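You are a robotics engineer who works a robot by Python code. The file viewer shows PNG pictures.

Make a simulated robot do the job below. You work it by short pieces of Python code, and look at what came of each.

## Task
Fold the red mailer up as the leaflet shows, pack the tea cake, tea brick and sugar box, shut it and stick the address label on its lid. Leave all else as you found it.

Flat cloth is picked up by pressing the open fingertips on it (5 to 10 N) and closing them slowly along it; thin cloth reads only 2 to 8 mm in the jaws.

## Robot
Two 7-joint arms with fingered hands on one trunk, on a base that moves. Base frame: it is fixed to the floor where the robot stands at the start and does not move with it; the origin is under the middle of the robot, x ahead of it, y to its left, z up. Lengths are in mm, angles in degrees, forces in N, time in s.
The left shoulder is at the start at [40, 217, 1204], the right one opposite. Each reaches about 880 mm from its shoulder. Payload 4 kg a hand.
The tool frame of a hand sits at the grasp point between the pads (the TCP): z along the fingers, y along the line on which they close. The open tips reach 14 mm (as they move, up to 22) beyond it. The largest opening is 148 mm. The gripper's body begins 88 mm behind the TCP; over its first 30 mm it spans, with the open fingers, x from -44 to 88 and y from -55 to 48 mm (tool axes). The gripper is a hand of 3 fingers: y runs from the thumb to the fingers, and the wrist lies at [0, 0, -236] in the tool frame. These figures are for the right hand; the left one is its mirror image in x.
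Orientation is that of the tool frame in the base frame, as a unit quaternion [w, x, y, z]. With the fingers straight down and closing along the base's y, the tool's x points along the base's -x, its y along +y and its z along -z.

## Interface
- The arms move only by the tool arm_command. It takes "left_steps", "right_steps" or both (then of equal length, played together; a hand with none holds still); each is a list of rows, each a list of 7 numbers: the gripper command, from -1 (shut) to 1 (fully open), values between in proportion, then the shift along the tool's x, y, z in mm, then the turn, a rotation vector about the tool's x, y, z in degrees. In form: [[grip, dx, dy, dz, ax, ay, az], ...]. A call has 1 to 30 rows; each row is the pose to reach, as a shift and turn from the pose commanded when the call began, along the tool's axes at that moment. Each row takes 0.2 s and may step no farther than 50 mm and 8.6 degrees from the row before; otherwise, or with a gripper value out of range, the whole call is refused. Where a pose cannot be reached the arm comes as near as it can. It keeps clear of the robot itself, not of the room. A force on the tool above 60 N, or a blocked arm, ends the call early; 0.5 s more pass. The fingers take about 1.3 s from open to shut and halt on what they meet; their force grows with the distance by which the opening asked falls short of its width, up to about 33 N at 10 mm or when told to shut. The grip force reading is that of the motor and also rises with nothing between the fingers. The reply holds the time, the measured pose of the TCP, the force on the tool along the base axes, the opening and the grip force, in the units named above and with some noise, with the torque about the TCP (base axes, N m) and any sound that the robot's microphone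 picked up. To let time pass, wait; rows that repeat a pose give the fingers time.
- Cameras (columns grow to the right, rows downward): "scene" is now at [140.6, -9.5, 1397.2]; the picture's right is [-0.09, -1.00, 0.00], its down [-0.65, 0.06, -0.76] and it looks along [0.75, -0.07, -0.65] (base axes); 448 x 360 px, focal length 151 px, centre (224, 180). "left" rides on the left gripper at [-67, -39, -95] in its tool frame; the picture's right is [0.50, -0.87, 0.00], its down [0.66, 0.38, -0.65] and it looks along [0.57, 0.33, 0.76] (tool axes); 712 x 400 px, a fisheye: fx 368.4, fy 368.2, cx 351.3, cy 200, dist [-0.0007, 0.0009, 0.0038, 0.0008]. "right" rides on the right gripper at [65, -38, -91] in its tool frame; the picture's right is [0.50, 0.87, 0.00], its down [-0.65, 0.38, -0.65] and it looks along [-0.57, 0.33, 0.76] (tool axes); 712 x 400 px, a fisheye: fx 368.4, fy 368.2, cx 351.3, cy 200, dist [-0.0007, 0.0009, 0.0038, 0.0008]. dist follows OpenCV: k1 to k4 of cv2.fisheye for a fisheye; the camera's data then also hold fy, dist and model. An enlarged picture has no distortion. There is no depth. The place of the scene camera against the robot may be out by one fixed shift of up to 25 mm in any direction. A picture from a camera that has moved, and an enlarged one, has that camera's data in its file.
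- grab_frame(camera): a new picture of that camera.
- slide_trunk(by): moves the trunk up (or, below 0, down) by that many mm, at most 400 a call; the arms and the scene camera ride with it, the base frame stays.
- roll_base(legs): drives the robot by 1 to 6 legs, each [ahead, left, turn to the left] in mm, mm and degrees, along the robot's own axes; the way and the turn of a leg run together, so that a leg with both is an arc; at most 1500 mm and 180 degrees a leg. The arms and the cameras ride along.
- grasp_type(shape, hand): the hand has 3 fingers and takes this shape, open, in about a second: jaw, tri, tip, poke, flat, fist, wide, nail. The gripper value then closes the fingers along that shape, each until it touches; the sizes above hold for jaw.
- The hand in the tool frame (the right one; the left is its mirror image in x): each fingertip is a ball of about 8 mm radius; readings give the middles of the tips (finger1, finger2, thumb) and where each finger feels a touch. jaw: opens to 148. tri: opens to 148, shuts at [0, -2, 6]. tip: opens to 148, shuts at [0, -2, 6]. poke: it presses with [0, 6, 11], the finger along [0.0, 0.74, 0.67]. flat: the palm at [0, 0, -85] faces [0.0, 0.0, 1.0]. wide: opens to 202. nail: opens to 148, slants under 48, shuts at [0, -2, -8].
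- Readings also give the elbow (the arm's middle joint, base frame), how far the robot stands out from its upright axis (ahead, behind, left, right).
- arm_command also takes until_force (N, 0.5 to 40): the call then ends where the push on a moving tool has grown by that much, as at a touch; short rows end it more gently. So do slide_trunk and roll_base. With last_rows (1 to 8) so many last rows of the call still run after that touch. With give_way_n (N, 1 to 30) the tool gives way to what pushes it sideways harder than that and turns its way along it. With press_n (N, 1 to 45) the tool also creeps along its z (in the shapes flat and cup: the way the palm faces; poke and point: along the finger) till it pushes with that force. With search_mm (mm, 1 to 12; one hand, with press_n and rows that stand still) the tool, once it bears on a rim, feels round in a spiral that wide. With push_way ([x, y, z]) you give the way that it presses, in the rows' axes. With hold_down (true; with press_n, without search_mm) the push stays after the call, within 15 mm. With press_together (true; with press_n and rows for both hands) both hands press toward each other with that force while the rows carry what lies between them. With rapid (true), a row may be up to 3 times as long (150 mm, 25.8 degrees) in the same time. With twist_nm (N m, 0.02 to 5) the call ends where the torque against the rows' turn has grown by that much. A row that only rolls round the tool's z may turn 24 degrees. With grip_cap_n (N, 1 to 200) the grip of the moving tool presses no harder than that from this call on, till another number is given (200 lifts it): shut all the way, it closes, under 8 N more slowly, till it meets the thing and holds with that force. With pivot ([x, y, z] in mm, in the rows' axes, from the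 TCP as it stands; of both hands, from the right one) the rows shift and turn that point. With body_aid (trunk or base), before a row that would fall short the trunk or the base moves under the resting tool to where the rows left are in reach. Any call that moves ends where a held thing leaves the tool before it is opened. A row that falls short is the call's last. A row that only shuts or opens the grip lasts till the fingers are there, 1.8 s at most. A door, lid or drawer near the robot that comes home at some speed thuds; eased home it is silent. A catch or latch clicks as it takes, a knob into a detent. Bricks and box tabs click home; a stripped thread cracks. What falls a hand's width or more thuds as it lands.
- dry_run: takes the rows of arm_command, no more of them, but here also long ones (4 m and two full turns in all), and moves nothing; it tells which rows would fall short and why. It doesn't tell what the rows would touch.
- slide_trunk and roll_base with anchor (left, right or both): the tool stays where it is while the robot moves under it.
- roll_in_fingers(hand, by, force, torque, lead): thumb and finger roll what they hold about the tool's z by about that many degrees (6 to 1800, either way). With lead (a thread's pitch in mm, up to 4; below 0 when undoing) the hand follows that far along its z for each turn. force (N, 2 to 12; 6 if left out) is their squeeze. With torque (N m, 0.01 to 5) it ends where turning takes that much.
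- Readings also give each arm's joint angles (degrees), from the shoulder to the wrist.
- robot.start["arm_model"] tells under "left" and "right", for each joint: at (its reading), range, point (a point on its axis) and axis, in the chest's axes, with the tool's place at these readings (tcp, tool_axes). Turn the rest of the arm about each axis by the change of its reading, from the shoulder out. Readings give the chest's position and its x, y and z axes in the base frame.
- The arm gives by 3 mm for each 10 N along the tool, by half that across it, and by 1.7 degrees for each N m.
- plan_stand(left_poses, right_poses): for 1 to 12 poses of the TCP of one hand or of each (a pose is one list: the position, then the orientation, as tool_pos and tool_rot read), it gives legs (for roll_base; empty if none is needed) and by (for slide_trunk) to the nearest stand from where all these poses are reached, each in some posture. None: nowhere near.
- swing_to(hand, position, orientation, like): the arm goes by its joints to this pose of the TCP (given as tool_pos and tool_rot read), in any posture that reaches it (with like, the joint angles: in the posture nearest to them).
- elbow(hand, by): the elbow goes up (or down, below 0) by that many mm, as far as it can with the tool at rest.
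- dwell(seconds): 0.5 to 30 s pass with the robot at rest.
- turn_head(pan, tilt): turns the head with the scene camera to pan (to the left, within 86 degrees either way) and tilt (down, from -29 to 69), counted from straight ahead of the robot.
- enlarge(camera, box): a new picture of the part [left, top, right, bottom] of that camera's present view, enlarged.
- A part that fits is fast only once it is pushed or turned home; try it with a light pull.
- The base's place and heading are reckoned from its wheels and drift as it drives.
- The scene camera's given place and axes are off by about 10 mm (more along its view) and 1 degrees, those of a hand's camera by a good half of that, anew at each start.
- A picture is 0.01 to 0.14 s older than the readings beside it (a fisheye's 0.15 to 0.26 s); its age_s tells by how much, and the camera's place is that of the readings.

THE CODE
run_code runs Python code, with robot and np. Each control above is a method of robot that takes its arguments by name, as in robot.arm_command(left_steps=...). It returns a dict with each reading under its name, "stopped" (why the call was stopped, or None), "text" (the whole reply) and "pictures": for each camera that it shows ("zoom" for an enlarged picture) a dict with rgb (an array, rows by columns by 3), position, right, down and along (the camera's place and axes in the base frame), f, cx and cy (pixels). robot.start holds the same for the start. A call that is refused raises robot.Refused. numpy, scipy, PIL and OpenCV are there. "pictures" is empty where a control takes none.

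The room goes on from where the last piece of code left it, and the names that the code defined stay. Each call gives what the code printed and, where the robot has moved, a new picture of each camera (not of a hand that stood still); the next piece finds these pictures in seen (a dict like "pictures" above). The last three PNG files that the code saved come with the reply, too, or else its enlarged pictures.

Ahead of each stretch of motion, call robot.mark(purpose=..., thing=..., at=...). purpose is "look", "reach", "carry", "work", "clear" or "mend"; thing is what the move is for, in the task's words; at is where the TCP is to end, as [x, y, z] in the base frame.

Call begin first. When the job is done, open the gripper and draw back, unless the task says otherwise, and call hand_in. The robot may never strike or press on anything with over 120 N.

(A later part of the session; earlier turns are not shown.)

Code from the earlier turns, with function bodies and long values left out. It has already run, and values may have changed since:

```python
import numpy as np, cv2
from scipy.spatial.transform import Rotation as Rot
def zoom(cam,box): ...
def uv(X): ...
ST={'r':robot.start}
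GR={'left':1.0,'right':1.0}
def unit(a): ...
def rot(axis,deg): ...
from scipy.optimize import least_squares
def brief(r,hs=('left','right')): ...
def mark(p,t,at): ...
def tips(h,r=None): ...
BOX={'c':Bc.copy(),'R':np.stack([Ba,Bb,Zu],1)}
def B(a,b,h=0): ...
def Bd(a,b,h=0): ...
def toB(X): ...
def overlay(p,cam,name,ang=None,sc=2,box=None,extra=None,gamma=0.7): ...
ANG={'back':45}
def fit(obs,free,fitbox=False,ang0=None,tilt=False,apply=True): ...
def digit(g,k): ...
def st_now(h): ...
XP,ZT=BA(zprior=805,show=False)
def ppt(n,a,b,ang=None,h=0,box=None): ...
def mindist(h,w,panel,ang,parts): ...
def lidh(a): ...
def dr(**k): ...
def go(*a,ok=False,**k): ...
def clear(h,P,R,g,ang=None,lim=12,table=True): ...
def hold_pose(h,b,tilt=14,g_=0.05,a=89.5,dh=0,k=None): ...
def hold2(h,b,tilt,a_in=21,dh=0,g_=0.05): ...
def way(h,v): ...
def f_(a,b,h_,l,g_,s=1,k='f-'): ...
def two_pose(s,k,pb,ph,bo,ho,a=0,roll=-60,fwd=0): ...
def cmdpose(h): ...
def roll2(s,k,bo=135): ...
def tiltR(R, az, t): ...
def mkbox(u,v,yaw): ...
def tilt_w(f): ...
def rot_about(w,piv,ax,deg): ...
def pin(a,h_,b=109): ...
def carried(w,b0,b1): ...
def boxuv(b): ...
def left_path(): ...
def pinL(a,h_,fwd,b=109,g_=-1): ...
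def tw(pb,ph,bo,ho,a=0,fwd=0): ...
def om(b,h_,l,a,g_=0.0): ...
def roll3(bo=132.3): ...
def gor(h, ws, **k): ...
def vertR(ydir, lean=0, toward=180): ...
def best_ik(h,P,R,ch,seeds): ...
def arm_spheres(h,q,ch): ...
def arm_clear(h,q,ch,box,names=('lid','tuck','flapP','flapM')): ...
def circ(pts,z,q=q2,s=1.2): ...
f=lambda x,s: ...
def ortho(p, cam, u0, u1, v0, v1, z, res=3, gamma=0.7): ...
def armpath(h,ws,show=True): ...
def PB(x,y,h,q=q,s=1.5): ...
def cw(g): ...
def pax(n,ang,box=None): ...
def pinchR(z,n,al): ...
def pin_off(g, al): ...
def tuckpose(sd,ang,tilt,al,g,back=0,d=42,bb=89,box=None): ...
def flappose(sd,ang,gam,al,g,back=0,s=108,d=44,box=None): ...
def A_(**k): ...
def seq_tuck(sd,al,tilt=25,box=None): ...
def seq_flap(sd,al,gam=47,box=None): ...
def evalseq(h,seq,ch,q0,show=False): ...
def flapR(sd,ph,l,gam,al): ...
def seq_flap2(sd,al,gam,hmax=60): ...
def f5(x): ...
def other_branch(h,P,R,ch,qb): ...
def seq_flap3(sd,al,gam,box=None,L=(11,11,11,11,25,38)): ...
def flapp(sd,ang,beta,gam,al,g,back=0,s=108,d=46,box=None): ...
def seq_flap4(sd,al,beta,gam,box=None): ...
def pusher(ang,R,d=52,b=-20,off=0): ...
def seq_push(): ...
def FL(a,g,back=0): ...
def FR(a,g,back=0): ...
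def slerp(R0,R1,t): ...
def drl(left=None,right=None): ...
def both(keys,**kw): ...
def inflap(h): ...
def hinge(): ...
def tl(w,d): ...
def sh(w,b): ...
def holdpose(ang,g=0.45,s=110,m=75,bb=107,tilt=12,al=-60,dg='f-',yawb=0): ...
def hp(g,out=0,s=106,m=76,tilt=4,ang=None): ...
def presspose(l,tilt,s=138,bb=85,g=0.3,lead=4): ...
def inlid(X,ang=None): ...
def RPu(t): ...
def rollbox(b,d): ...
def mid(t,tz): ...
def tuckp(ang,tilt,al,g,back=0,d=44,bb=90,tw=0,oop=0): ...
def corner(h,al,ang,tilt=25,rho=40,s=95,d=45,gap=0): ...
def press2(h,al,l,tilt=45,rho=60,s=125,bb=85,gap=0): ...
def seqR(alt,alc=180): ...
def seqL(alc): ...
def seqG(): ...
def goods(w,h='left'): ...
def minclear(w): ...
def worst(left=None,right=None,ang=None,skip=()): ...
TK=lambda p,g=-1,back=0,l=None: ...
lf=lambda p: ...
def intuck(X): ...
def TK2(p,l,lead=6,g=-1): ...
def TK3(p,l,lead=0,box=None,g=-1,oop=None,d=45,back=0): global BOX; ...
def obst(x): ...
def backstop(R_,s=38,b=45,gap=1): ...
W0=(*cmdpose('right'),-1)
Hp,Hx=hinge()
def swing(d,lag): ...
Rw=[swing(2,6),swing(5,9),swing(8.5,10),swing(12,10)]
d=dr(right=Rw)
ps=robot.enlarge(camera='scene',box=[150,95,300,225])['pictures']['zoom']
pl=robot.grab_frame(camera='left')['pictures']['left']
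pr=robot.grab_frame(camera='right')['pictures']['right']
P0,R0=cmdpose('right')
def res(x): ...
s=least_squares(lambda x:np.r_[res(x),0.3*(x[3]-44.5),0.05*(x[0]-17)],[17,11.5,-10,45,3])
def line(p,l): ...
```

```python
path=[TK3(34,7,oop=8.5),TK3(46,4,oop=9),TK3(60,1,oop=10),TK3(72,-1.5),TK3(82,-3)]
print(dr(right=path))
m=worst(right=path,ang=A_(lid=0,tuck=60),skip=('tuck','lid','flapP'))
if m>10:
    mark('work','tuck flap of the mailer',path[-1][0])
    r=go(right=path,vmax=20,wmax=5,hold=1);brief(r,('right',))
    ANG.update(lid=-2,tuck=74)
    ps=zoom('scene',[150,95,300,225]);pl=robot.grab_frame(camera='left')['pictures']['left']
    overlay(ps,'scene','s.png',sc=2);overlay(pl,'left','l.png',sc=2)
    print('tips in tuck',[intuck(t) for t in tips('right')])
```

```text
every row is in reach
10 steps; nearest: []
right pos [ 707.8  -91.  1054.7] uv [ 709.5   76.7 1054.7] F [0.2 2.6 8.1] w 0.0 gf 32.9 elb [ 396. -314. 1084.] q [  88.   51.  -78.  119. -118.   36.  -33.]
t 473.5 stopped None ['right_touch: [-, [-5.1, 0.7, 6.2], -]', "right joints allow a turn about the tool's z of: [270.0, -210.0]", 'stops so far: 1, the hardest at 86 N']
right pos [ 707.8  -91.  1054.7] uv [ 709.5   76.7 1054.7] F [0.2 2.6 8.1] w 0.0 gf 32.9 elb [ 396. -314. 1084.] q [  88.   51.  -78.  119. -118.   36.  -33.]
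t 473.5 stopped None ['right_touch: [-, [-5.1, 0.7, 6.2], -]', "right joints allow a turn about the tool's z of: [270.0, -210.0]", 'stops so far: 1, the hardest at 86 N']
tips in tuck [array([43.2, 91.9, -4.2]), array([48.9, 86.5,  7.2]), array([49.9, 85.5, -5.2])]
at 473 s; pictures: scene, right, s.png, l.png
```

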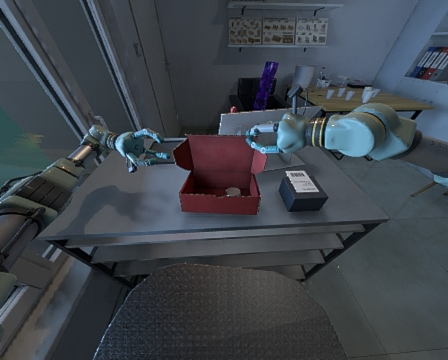

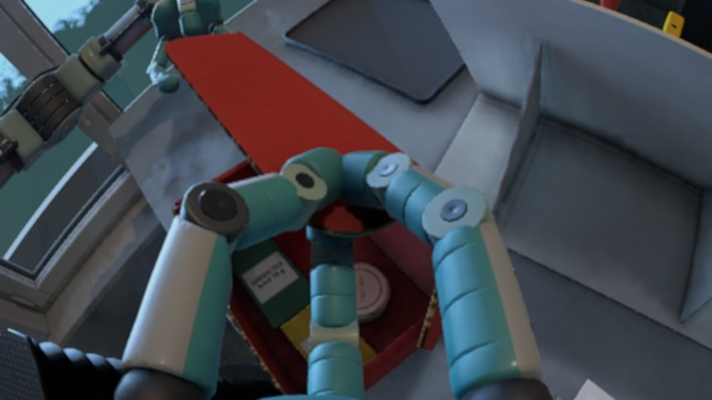

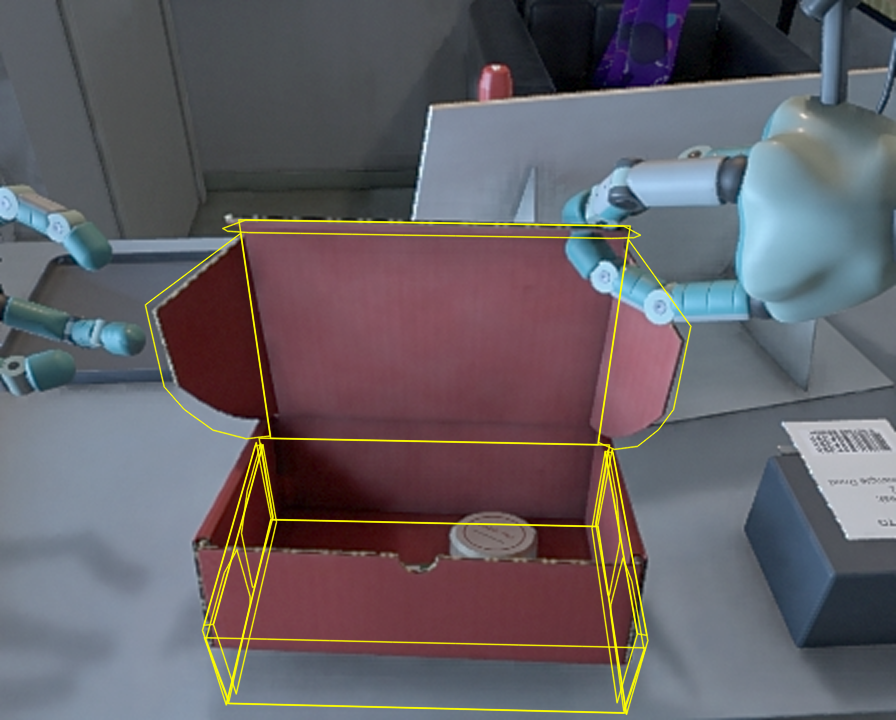

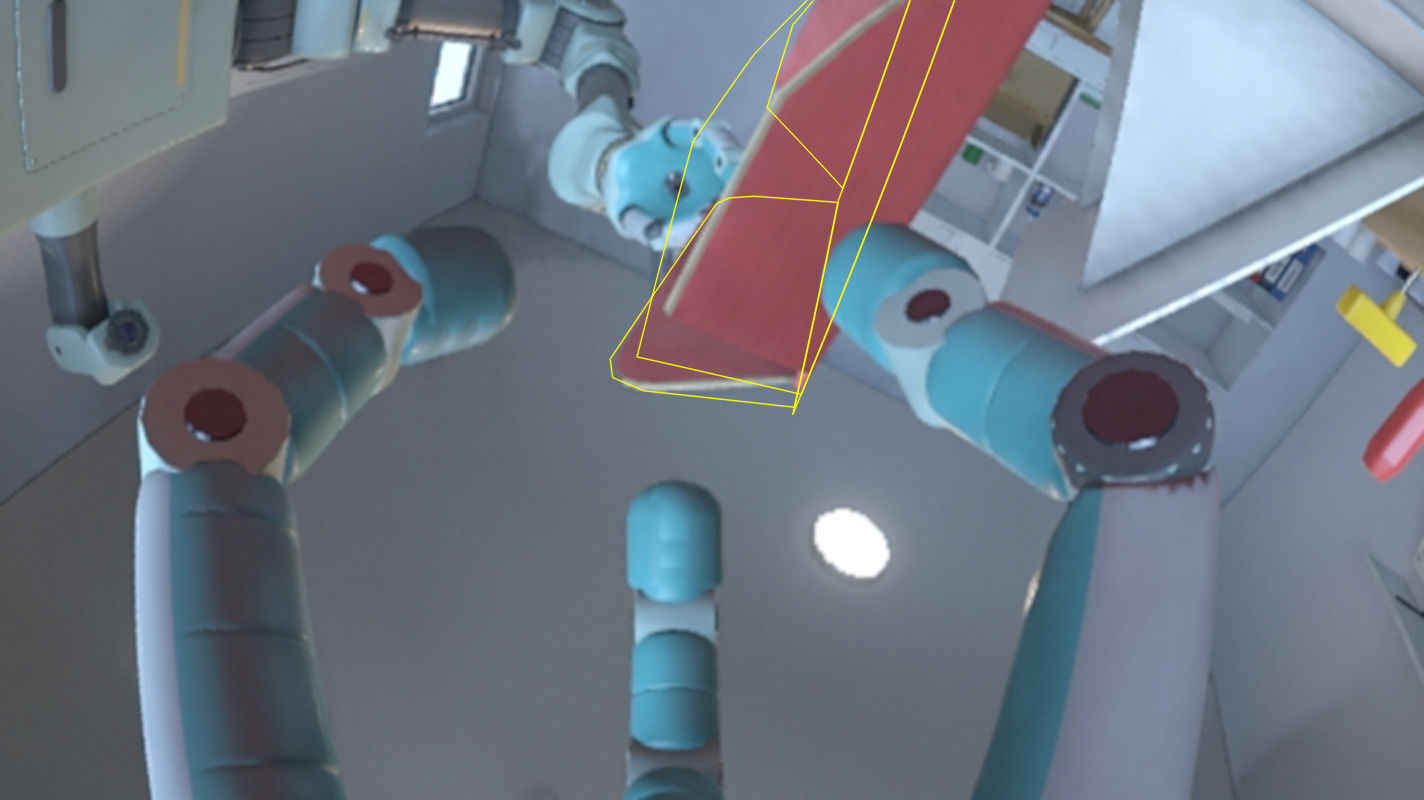

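```python
BOX0=dict(BOX)
obs=[(ps,'scene',2,[('front',152.3,-121,200,543),('front',152.3,121,643,561),('base',78,-122.5,212,648),('base',78,122.5,626,662),('lid',-155,-113,272,418),('lid',-155,113,596,426),('lid',-310,-113,243,233),('flapM',-277,-178,158,308),('flapP',-277,178,684,338),('tuck',-373,-103,228,217)]),
     (pl,'left',2,[('lid',-310,-113,800,372),('flapM',-277,-178,668,313),('flapM',-223,-178,774,100)])]
a_,b_=fit(obs,['lid','tuck','flapM','flapP'],True,tilt=True,apply=False)
print(boxuv(b_),np.degrees(np.arcsin(b_['R'][2,:2])),b_['c'][2]-ZT)
for c in [(-78,-122),(-78,122),(78,-122),(78,122)]:
    X=b_['c']+b_['R']@np.array([*c,0.]);print(c,uv(X).round(1),toB(X).round(1))
overlay(ps,'scene','s.png',a_,2,b_);overlay(pl,'left','l.png',a_,2,b_);overlay(seen['right'],'right','r.png',a_,2,b_)
print(ST['r']['right_wrist_torque'] if 'right_wrist_torque' in ST['r'] else [k for k in ST['r'] if 'right' in k])
```

```text
{'lid': 23.0, 'tuck': 55.1, 'flapM': 47.8, 'flapP': 61.8} box [  8.5  -0.5  -0.7  19.2  -0.3 -15.5] res [-0.2  1.1  0.6 -0.4  1.1 -0.9  1.6 -0.   3.6  0.3 -3.1  1.6 -1.8 -4.5 -0.3  7.2  0.6  4.2 -0.5  0.   0.9 10.1  0.2  0.2 -0.2  1.6]
[673.5 174.6  -5.5] [15.5 -0.3] 19.223705311338904
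(-78, -122) [760.3 288.8 803.2] [ -84.9 -123.3   -1. ]
(-78, 122) [736.4  46.  802. ] [-81.8 120.7  -2.2]
(78, -122) [610.7 303.3 844.9] [  65.4 -125.    40.7]
(78, 122) [586.8  60.5 843.7] [ 68.6 118.9  39.5]
[0.04, -0.02, -0.01]
at 473 s; pictures: s.png, l.png, r.png
```

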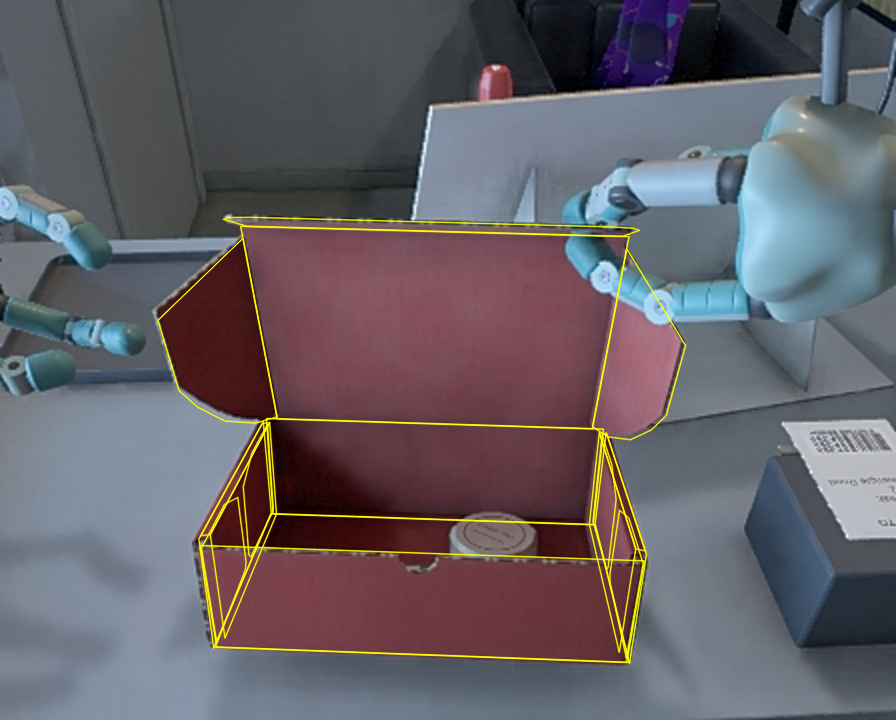

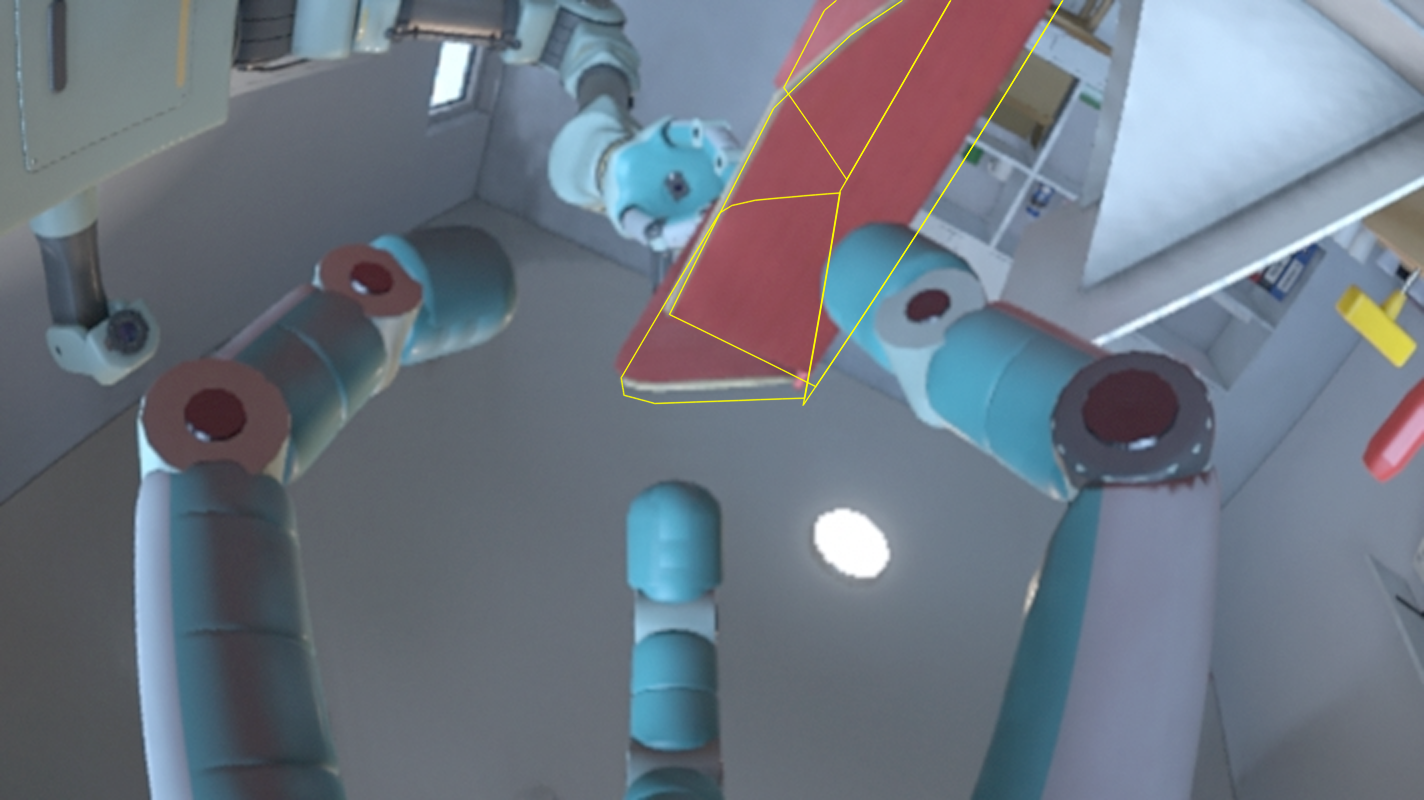

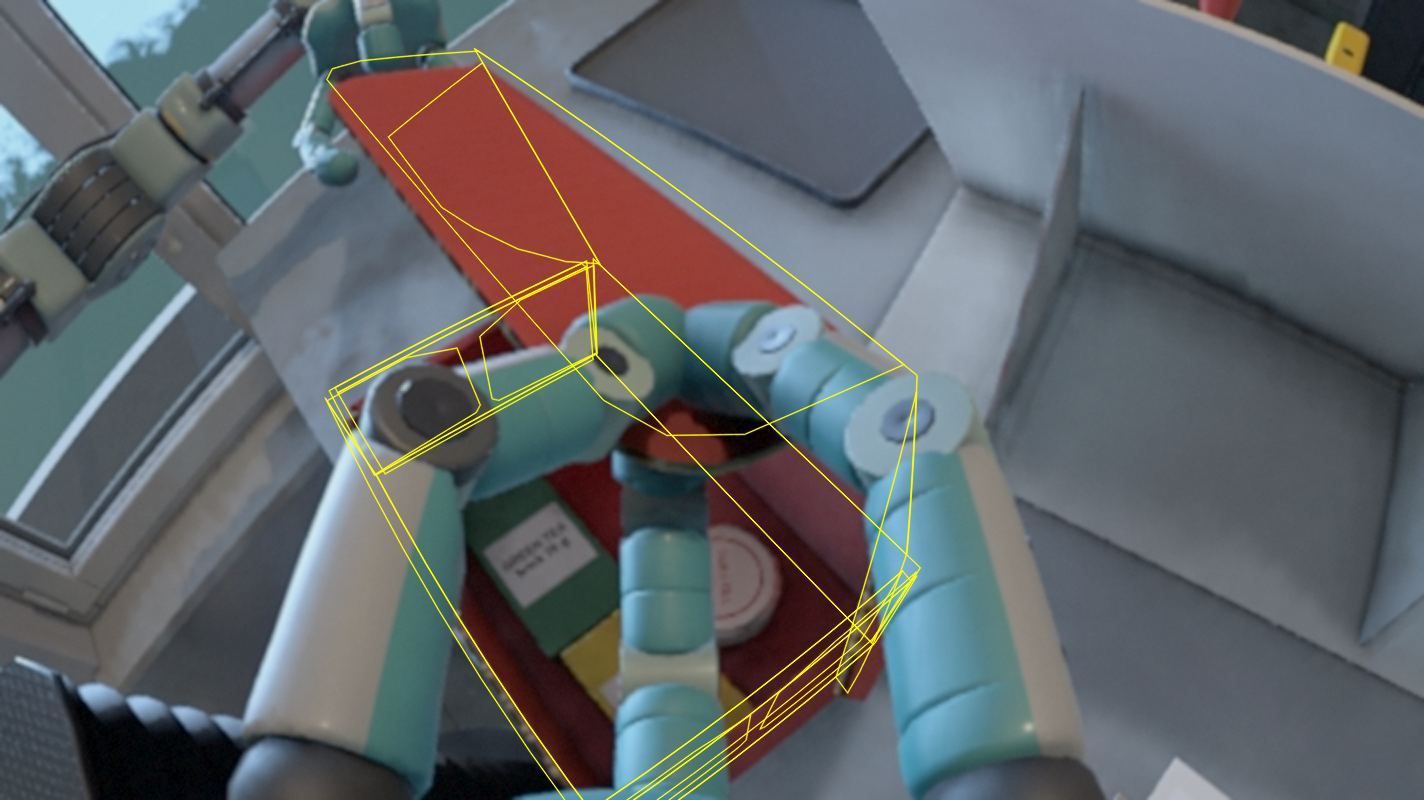

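```python
FLAT=mkbox(669.5,174.5,-5.4)
def tilted(t,b=None):
    b=b or FLAT;E=b['c']+b['R']@np.array([-78,0,0.]);Q=rot(-b['R'][:,1],t+1e-9)
    return {'c':E+Q@(b['c']-E),'R':Q@b['R']}
print(tilted(15.5)['R'][2],b_['R'][2])
Pl,Rl=cmdpose('left');print('left in flat box',FLAT['R'].T@(Pl-FLAT['c']),(FLAT['R'].T@Rl).round(2),GR['left'])
```

```text
[0.3 0.  1. ] [ 0.3 -0.   1. ]
left in flat box [ -59.6 -201.6  177.2] [[-0.7  0.6  0.3]
 [ 0.2 -0.1  1. ]
 [ 0.7  0.8 -0.1]] -0.18918918918918914
at 473 s; pictures: none, as the robot has not moved
```

```python
def camR(h,z,e):
    z=unit(z);e1=unit(e-z*(e@z));e2=np.cross(z,e1);c=-0.866 if h=='left' else 0.866;s=0.5
    x=unit(c*e1+s*e2);return np.stack([x,np.cross(z,x),z],1)
class inbox:
    def __init__(s,b):s.b=b
    def __enter__(s):s.o=dict(BOX);BOX.update(s.b)
    def __exit__(s,*a):BOX.update(s.o)
def wallrest(box,gap=0,t=24,a=30,b=-113,g=-0.25):
    with inbox(box):
        R=camR('left',Bd(0,np.cos(np.radians(t)),-np.sin(np.radians(t))),-Bd(0,0,1));lo,hi=80,140
        for _ in range(16):
            m=(lo+hi)/2;w=(B(a,b,m),R,g)
            if min(mindist('left',w,n,ANG,('f','th')) for n in ('spineM','sideM','innerM'))<0:lo=m
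            else:hi=m
        return (B(a,b,m+gap),R,g)
TB=tilted(15.5);AT=A_(lid=23,tuck=57,flapM=47,flapP=62)
w0=wallrest(TB,10);w1=wallrest(FLAT,0)
with inbox(TB):
    print(toB(w0[0]),clear('left',*w0,AT,25))
    via=(B(10,-185,135),slerp(Rl,w0[1],0.7),-0.25)
    pathL=[via,w0];print(dr(left=pathL));worst(left=pathL,ang=AT)
with inbox(FLAT):
    print(toB(w1[0]),clear('left',*w1,A_(lid=-9,flapM=47),25),[toB(w1[0]+w1[1]@digit(-0.25,k)).round() for k in ('th','f+','f-')])
    for p,l in [(80,-10),(95,-11),(108,-12),(118,-12)]:
        w=TK3(p,l);print(p,l,np.round(line(p,l),1),uv(w[0]).round(),[c for c in clear('right',*w,A_(tuck=p,lid=l),15) if 'tuck' not in c],[ {k:round(v) for k,v in obst(ppt('lid',-310,bb,A_(tuck=p,lid=l))).items()} for bb in (0,113)])
print(drl(left=pathL+[w1]))
```

```text
[  30.  -113.   115.4] ['front+:f22=21', 'fearM+:f22=15', 'bearM-:th2=25', 'sideM+:f22=12', 'sideM+:th2=12', 'spineM-:f22=9', 'spineM-:th2=9', 'innerM-:f2tip=11', 'innerM-:thtip=11', 'flapM+:f10=19', 'flapM+:th1=1']
every row is in reach
7 steps; nearest: [(1.0, 5, 'flapM+:th1=1'), (9.0, 6, 'spineM-:f22=9'), (11.0, 6, 'innerM-:f2tip=11'), (12.0, 6, 'sideM+:f22=12'), (15.0, 6, 'fearM+:f22=15')]
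[  30.  -113.   105.4] ['front+:f22=14', 'fearM+:f22=5', 'fearM+:th2=18', 'bearM-:th2=16', 'sideM+:f22=2', 'sideM+:th2=2', 'spineM-:f22=-0', 'spineM-:th2=-0', 'innerM-:f2tip=1', 'innerM-:thtip=1'] [array([  -1., -115.,   87.]), array([ 30., -93., 136.]), array([  61., -115.,   87.])]
80 -10 [  1.8 167.7] [ 735.   76. 1053.] [] [{'DISP': 267, 'LABEL': 289, 'WALL': 637, 'TRAY': 257, 'STAND': 68}, {'DISP': 187, 'LABEL': 201, 'WALL': 748, 'TRAY': 312, 'STAND': 92}]
95 -11 [  2.1 156.6] [ 734.   76. 1042.] ['flapP+:f21=13'] [{'DISP': 267, 'LABEL': 289, 'WALL': 637, 'TRAY': 255, 'STAND': 66}, {'DISP': 187, 'LABEL': 201, 'WALL': 749, 'TRAY': 310, 'STAND': 90}]
108 -12 [  1.5 146.6] [ 735.   76. 1031.] ['flapP+:f21=7'] [{'DISP': 267, 'LABEL': 288, 'WALL': 637, 'TRAY': 253, 'STAND': 65}, {'DISP': 187, 'LABEL': 200, 'WALL': 749, 'TRAY': 309, 'STAND': 88}]
118 -12 [  1.1 138.8] [ 736.   76. 1023.] ['flapP+:f20=-0'] [{'DISP': 267, 'LABEL': 288, 'WALL': 637, 'TRAY': 253, 'STAND': 65}, {'DISP': 187, 'LABEL': 200, 'WALL': 749, 'TRAY': 309, 'STAND': 88}]
every row is in reach
at 473 s; pictures: scene
```

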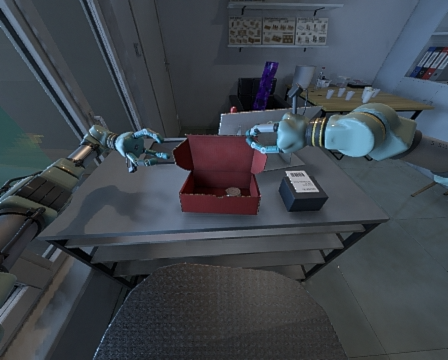

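```python
kw=dict(a=46,b=-112,g=-0.6,t=22)
w0=wallrest(TB,9,**kw);w1=wallrest(FLAT,0,**kw)
with inbox(TB):
    print(toB(w0[0]),clear('left',*w0,AT,25))
    via=(B(35,-175,130),slerp(Rl,w0[1],0.75),-0.55)
    pathL=[via,w0];d_=dr(left=pathL);print(d_);m=worst(left=pathL,ang=AT)
with inbox(FLAT):print(toB(w1[0]),clear('left',*w1,A_(lid=-9,flapM=47),25),[toB(w1[0]+w1[1]@digit(-0.6,k)).round() for k in ('th','f+','f-')])
if m>=7 and 'every row' in d_:
    mark('mend','left wall of the mailer, to hold it down',w0[0])
    r=go(left=pathL,vmax=32,wmax=7,hold=1);brief(r,('left',))
    ps=zoom('scene',[150,95,300,225]);pl=robot.grab_frame(camera='left')['pictures']['left']
    overlay(ps,'scene','s.png',AT,2,TB);overlay(pl,'left','l.png',AT,2,TB)
```

```text
[  46.  -112.   108.8] ['front+:f22=16', 'fearM+:f22=14', 'fearM+:th2=17', 'sideM+:f22=11', 'sideM+:th2=11', 'spineM-:f22=8', 'spineM-:th2=8', 'innerM-:f22=10', 'innerM-:th2=10', 'flapM+:th1=18']
every row is in reach
8 steps; nearest: [(8.0, 7, 'spineM-:f22=8'), (10.0, 1, 'flapM-:f1tip=10'), (10.0, 7, 'innerM-:f22=10'), (11.0, 7, 'sideM+:f22=11'), (14.0, 7, 'fearM+:f22=14')]
[  46.  -112.    99.8] ['front+:f22=8', 'fearM+:f22=6', 'fearM+:th2=9', 'sideM+:f22=2', 'sideM+:th2=2', 'spineM-:f22=-0', 'spineM-:th2=-0', 'innerM-:f22=1', 'innerM-:th2=1'] [array([  26., -111.,   87.]), array([ 46., -98., 119.]), array([  66., -111.,   87.])]
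left pos [715.2 123.3 942.1] uv [666.7 286.9 942.1] F [-0.3 -0.1  0.2] w 31.0 gf 0.0 elb [485. 642. 940.] q [ 50.  49. -36.  96. -82.  90.  51.]
t 475.9 stopped None ['right_touch: [-, [-6.3, 0.2, 6.0], -]', "left joints allow a turn about the tool's z of: [220.0, -120.0]", 'stops so far: 1, the hardest at 86 N']
left pos [715.2 123.3 942.1] uv [666.7 286.9 942.1] F [-0.3 -0.1  0.2] w 31.0 gf 0.0 elb [485. 642. 940.] q [ 50.  49. -36.  96. -82.  90.  51.]
t 475.9 stopped None ['right_touch: [-, [-6.3, 0.2, 6.0], -]', "left joints allow a turn about the tool's z of: [220.0, -120.0]", 'stops so far: 1, the hardest at 86 N']
at 476 s; pictures: scene, left, s.png, l.png
```

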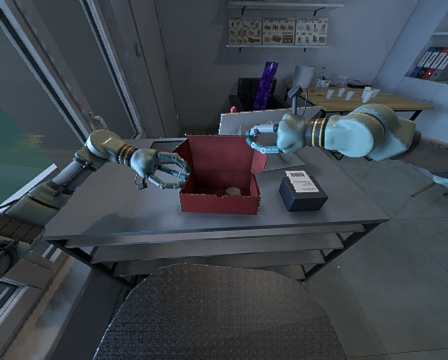

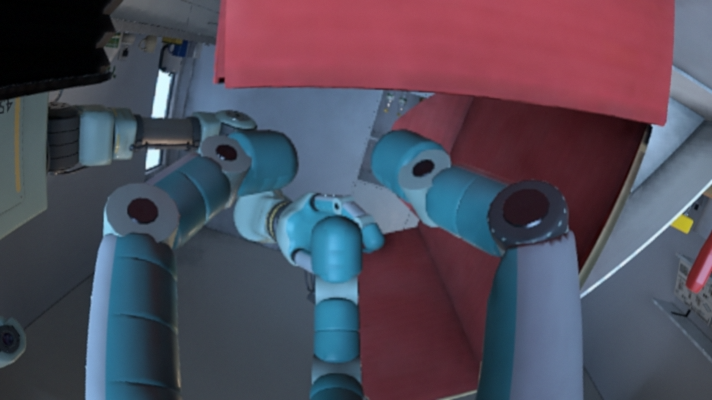

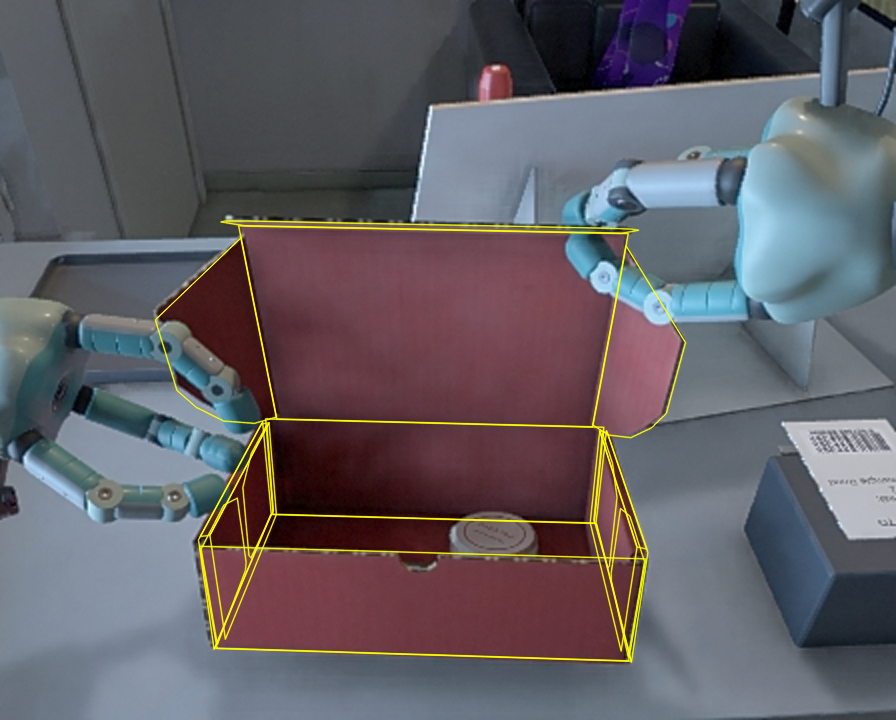

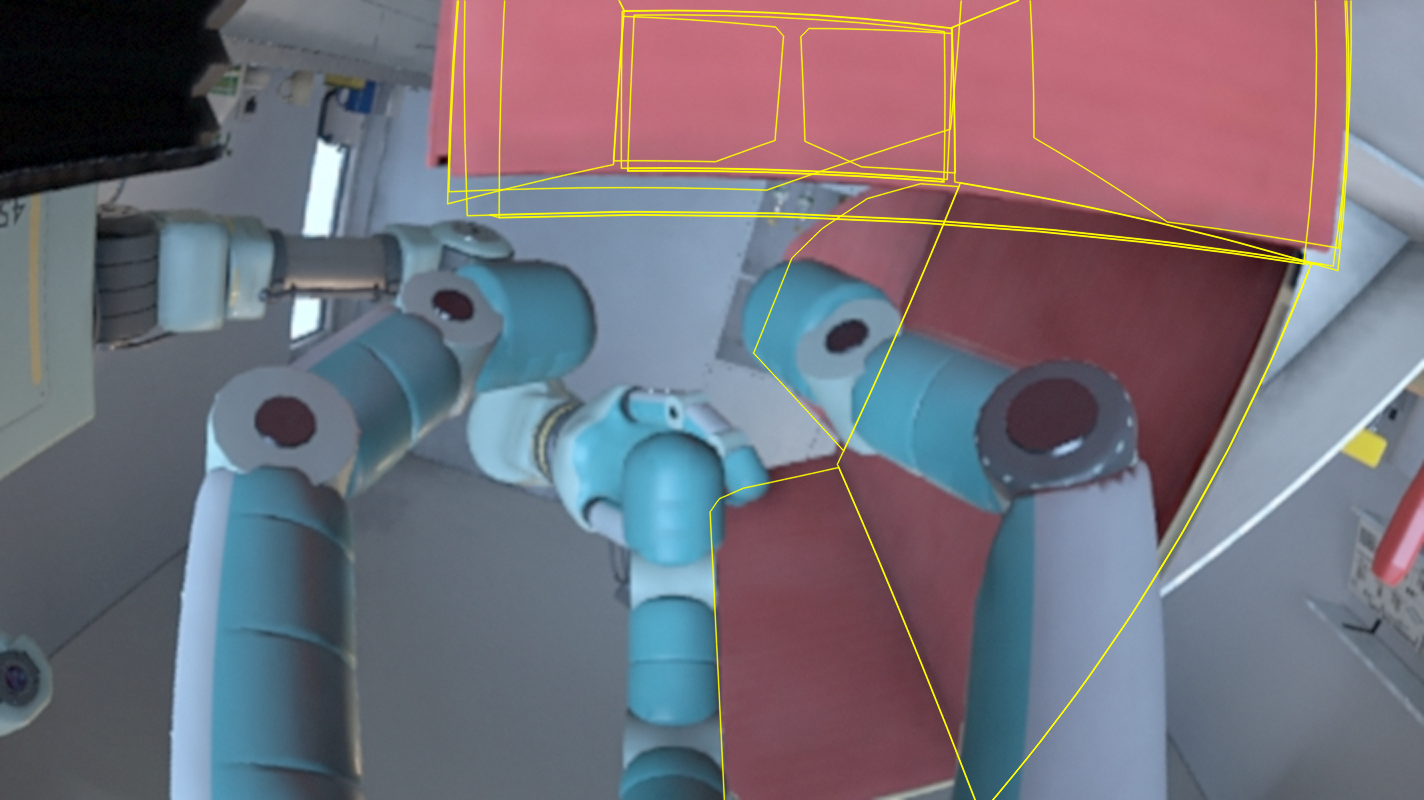

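```python
BOX.update(FLAT);ANG.update(lid=-8,tuck=72,flapM=47,flapP=62)
kw['b']=-110
pathL=[wallrest(tilted(13),0,**kw),wallrest(tilted(6.5),-1.5,**kw),wallrest(FLAT,-7,**kw)]
c=st_now('right');e=TK3(81,-9)
pathR=[(c[0]+(e[0]-c[0])*t,slerp(c[1],e[1],t),-1) for t in (0.05,0.45,1)]
d_=dr(left=pathL,right=pathR);print(d_,uv(e[0]))
if 'every row' in d_:
    mark('mend','mailer, pressed flat on the table',pathL[-1][0])
    r=go(left=pathL,right=pathR,vmax=9,wmax=3,hold=2);brief(r)
    ps=zoom('scene',[150,95,300,225]);pl=robot.grab_frame(camera='left')['pictures']['left']
    overlay(ps,'scene','s.png');overlay(pl,'left','l.png')
    print('tips in tuck',[intuck(t) for t in tips('right')],[toB(t).round() for t in tips('left')])
```

```text
every row is in reach [ 732.1   76.4 1052.3]
left pos [684.1 132.4 898.8] uv [634.3 288.4 898.8] F [ 1.1 -0.4  5.6] w 30.6 gf 0.0 elb [436. 668. 912.] q [ 36.  53. -32. 108. -83.  77.  42.]
right pos [ 728.4  -97.5 1058.3] uv [ 731.    75.2 1058.3] F [-0.9 -1.  10.1] w 0.0 gf 33.1 elb [ 411. -302. 1094.] q [  91.   48.  -79.  112. -107.   39.  -40.]
t 478.4 stopped None ['left_mean force: [0.65, -0.28, 4.77]', 'left_touch: [[-32.4, 12.0, -1.7], -, [-6.4, -29.5, 4.7]]', 'right_mean force: [-1.24, -0.92, 9.02]', 'right_touch: [-, [-5.9, 0.3, 4.6], -]', "left joints allow a turn about the tool's z of: [210.0, -130.0]", "right joints allow a turn about the tool's z of: [260.0, -140.0]", 'stops so far: 1, the hardest at 86 N']
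left pos [684.1 132.4 898.8] uv [634.3 288.4 898.8] F [ 1.1 -0.4  5.6] w 30.6 gf 0.0 elb [436. 668. 912.] q [ 36.  53. -32. 108. -83.  77.  42.]
right pos [ 728.4  -97.5 1058.3] uv [ 731.    75.2 1058.3] F [-0.9 -1.  10.1] w 0.0 gf 33.1 elb [ 411. -302. 1094.] q [  91.   48.  -79.  112. -107.   39.  -40.]
t 478.4 stopped None ['left_mean force: [0.65, -0.28, 4.77]', 'left_touch: [[-32.4, 12.0, -1.7], -, [-6.4, -29.5, 4.7]]', 'right_mean force: [-1.24, -0.92, 9.02]', 'right_touch: [-, [-5.9, 0.3, 4.6], -]', "left joints allow a turn about the tool's z of: [210.0, -130.0]", "right joints allow a turn about the tool's z of: [260.0, -140.0]", 'stops so far: 1, the hardest at 86 N']
tips in tuck [array([44. , 92.3, -5.1]), array([49.5, 87.2,  7.6]), array([50.9, 86.2, -4.7])] [array([  64., -109.,   84.]), array([ 46., -97., 114.]), array([  26., -109.,   82.])]
at 478 s; pictures: scene, right, left, s.png, l.png
```

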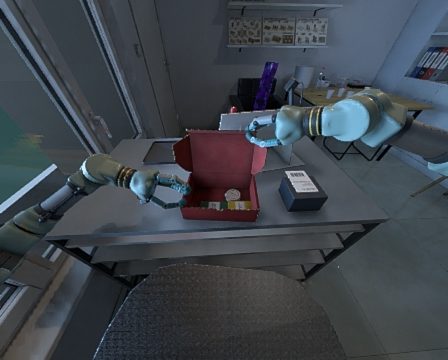

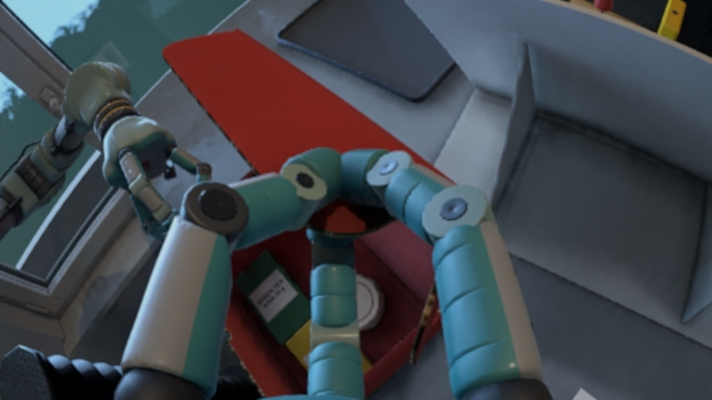

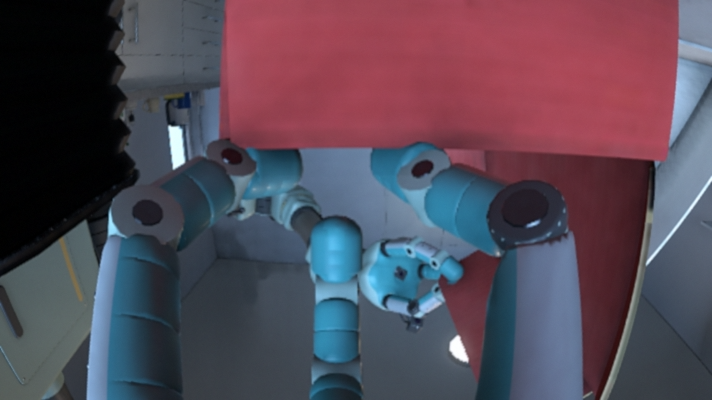

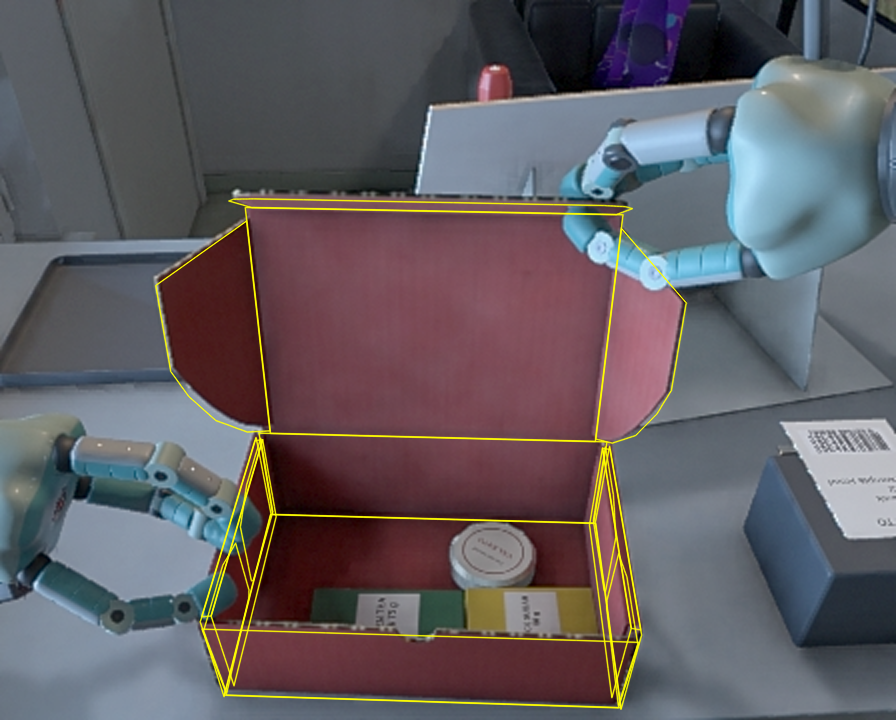

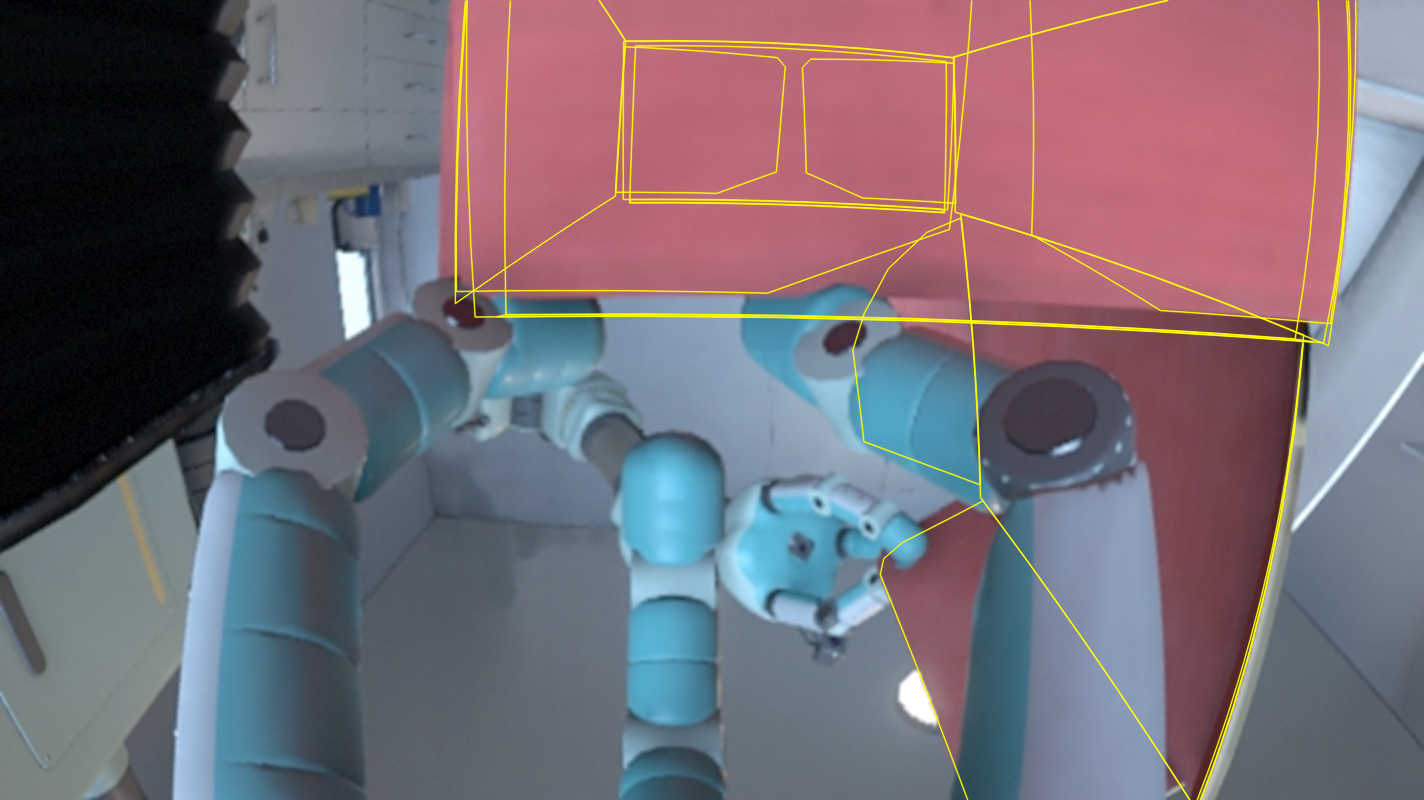

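```python
pathR=[TK3(95,-9.5,-2),TK3(110,-10,-4),TK3(124,-10.5,-7)]
wl=wallrest(FLAT,-10,**kw)
pathL=[wl,wl,wl]
d_=dr(left=pathL,right=pathR);print(d_)
if 'every row' in d_:
    mark('work','tuck flap of the mailer',pathR[-1][0])
    r=go(left=pathL,right=pathR,vmax=12,wmax=5,hold=6);brief(r)
    ANG.update(lid=-8,tuck=110)
    ps=zoom('scene',[150,95,300,225]);pl=robot.grab_frame(camera='left')['pictures']['left']
    overlay(ps,'scene','s.png');overlay(pl,'left','l.png')
    print('tips in tuck',[intuck(t) for t in tips('right')],[toB(t).round() for t in tips('left')])
```

```text
every row is in reach
left pos [684.4 132.3 898.7] uv [634.6 288.4 898.7] F [ 0.6 -0.9 14.4] w 30.3 gf 0.1 elb [435. 672. 913.] q [ 37.  53. -32. 108. -82.  77.  42.]
right pos [ 727.9  -97.6 1024. ] uv [ 730.6   75.  1024. ] F [-0.6  0.7  8.6] w 0.0 gf 32.7 elb [ 391. -303.  997.] q [  69.   49.  -70.  119. -154.   25.  -30.]
t 481.6 stopped None ['left_mean force: [0.79, -0.98, 13.07]', 'left_touch: [[-32.3, 12.5, -0.6], -, [-6.1, -29.2, 4.4]]', 'right_mean force: [-0.29, -0.21, 9.22]', 'right_touch: [-, [-6.0, 0.1, 4.9], -]', "left joints allow a turn about the tool's z of: [210.0, -130.0]", "right joints allow a turn about the tool's z of: [300.0, -150.0]", 'stops so far: 1, the hardest at 86 N']
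left pos [684.4 132.3 898.7] uv [634.6 288.4 898.7] F [ 0.6 -0.9 14.4] w 30.3 gf 0.1 elb [435. 672. 913.] q [ 37.  53. -32. 108. -82.  77.  42.]
right pos [ 727.9  -97.6 1024. ] uv [ 730.6   75.  1024. ] F [-0.6  0.7  8.6] w 0.0 gf 32.7 elb [ 391. -303.  997.] q [  69.   49.  -70.  119. -154.   25.  -30.]
t 481.6 stopped None ['left_mean force: [0.79, -0.98, 13.07]', 'left_touch: [[-32.3, 12.5, -0.6], -, [-6.1, -29.2, 4.4]]', 'right_mean force: [-0.29, -0.21, 9.22]', 'right_touch: [-, [-6.0, 0.1, 4.9], -]', "left joints allow a turn about the tool's z of: [210.0, -130.0]", "right joints allow a turn about the tool's z of: [300.0, -150.0]", 'stops so far: 1, the hardest at 86 N']
tips in tuck [array([37.3, 93.2, -1. ]), array([43.1, 89. , 12.5]), array([44. , 86.4, -0.5])] [array([  64., -109.,   84.]), array([ 46., -97., 114.]), array([  27., -108.,   82.])]
at 482 s; pictures: scene, right, s.png, l.png
```

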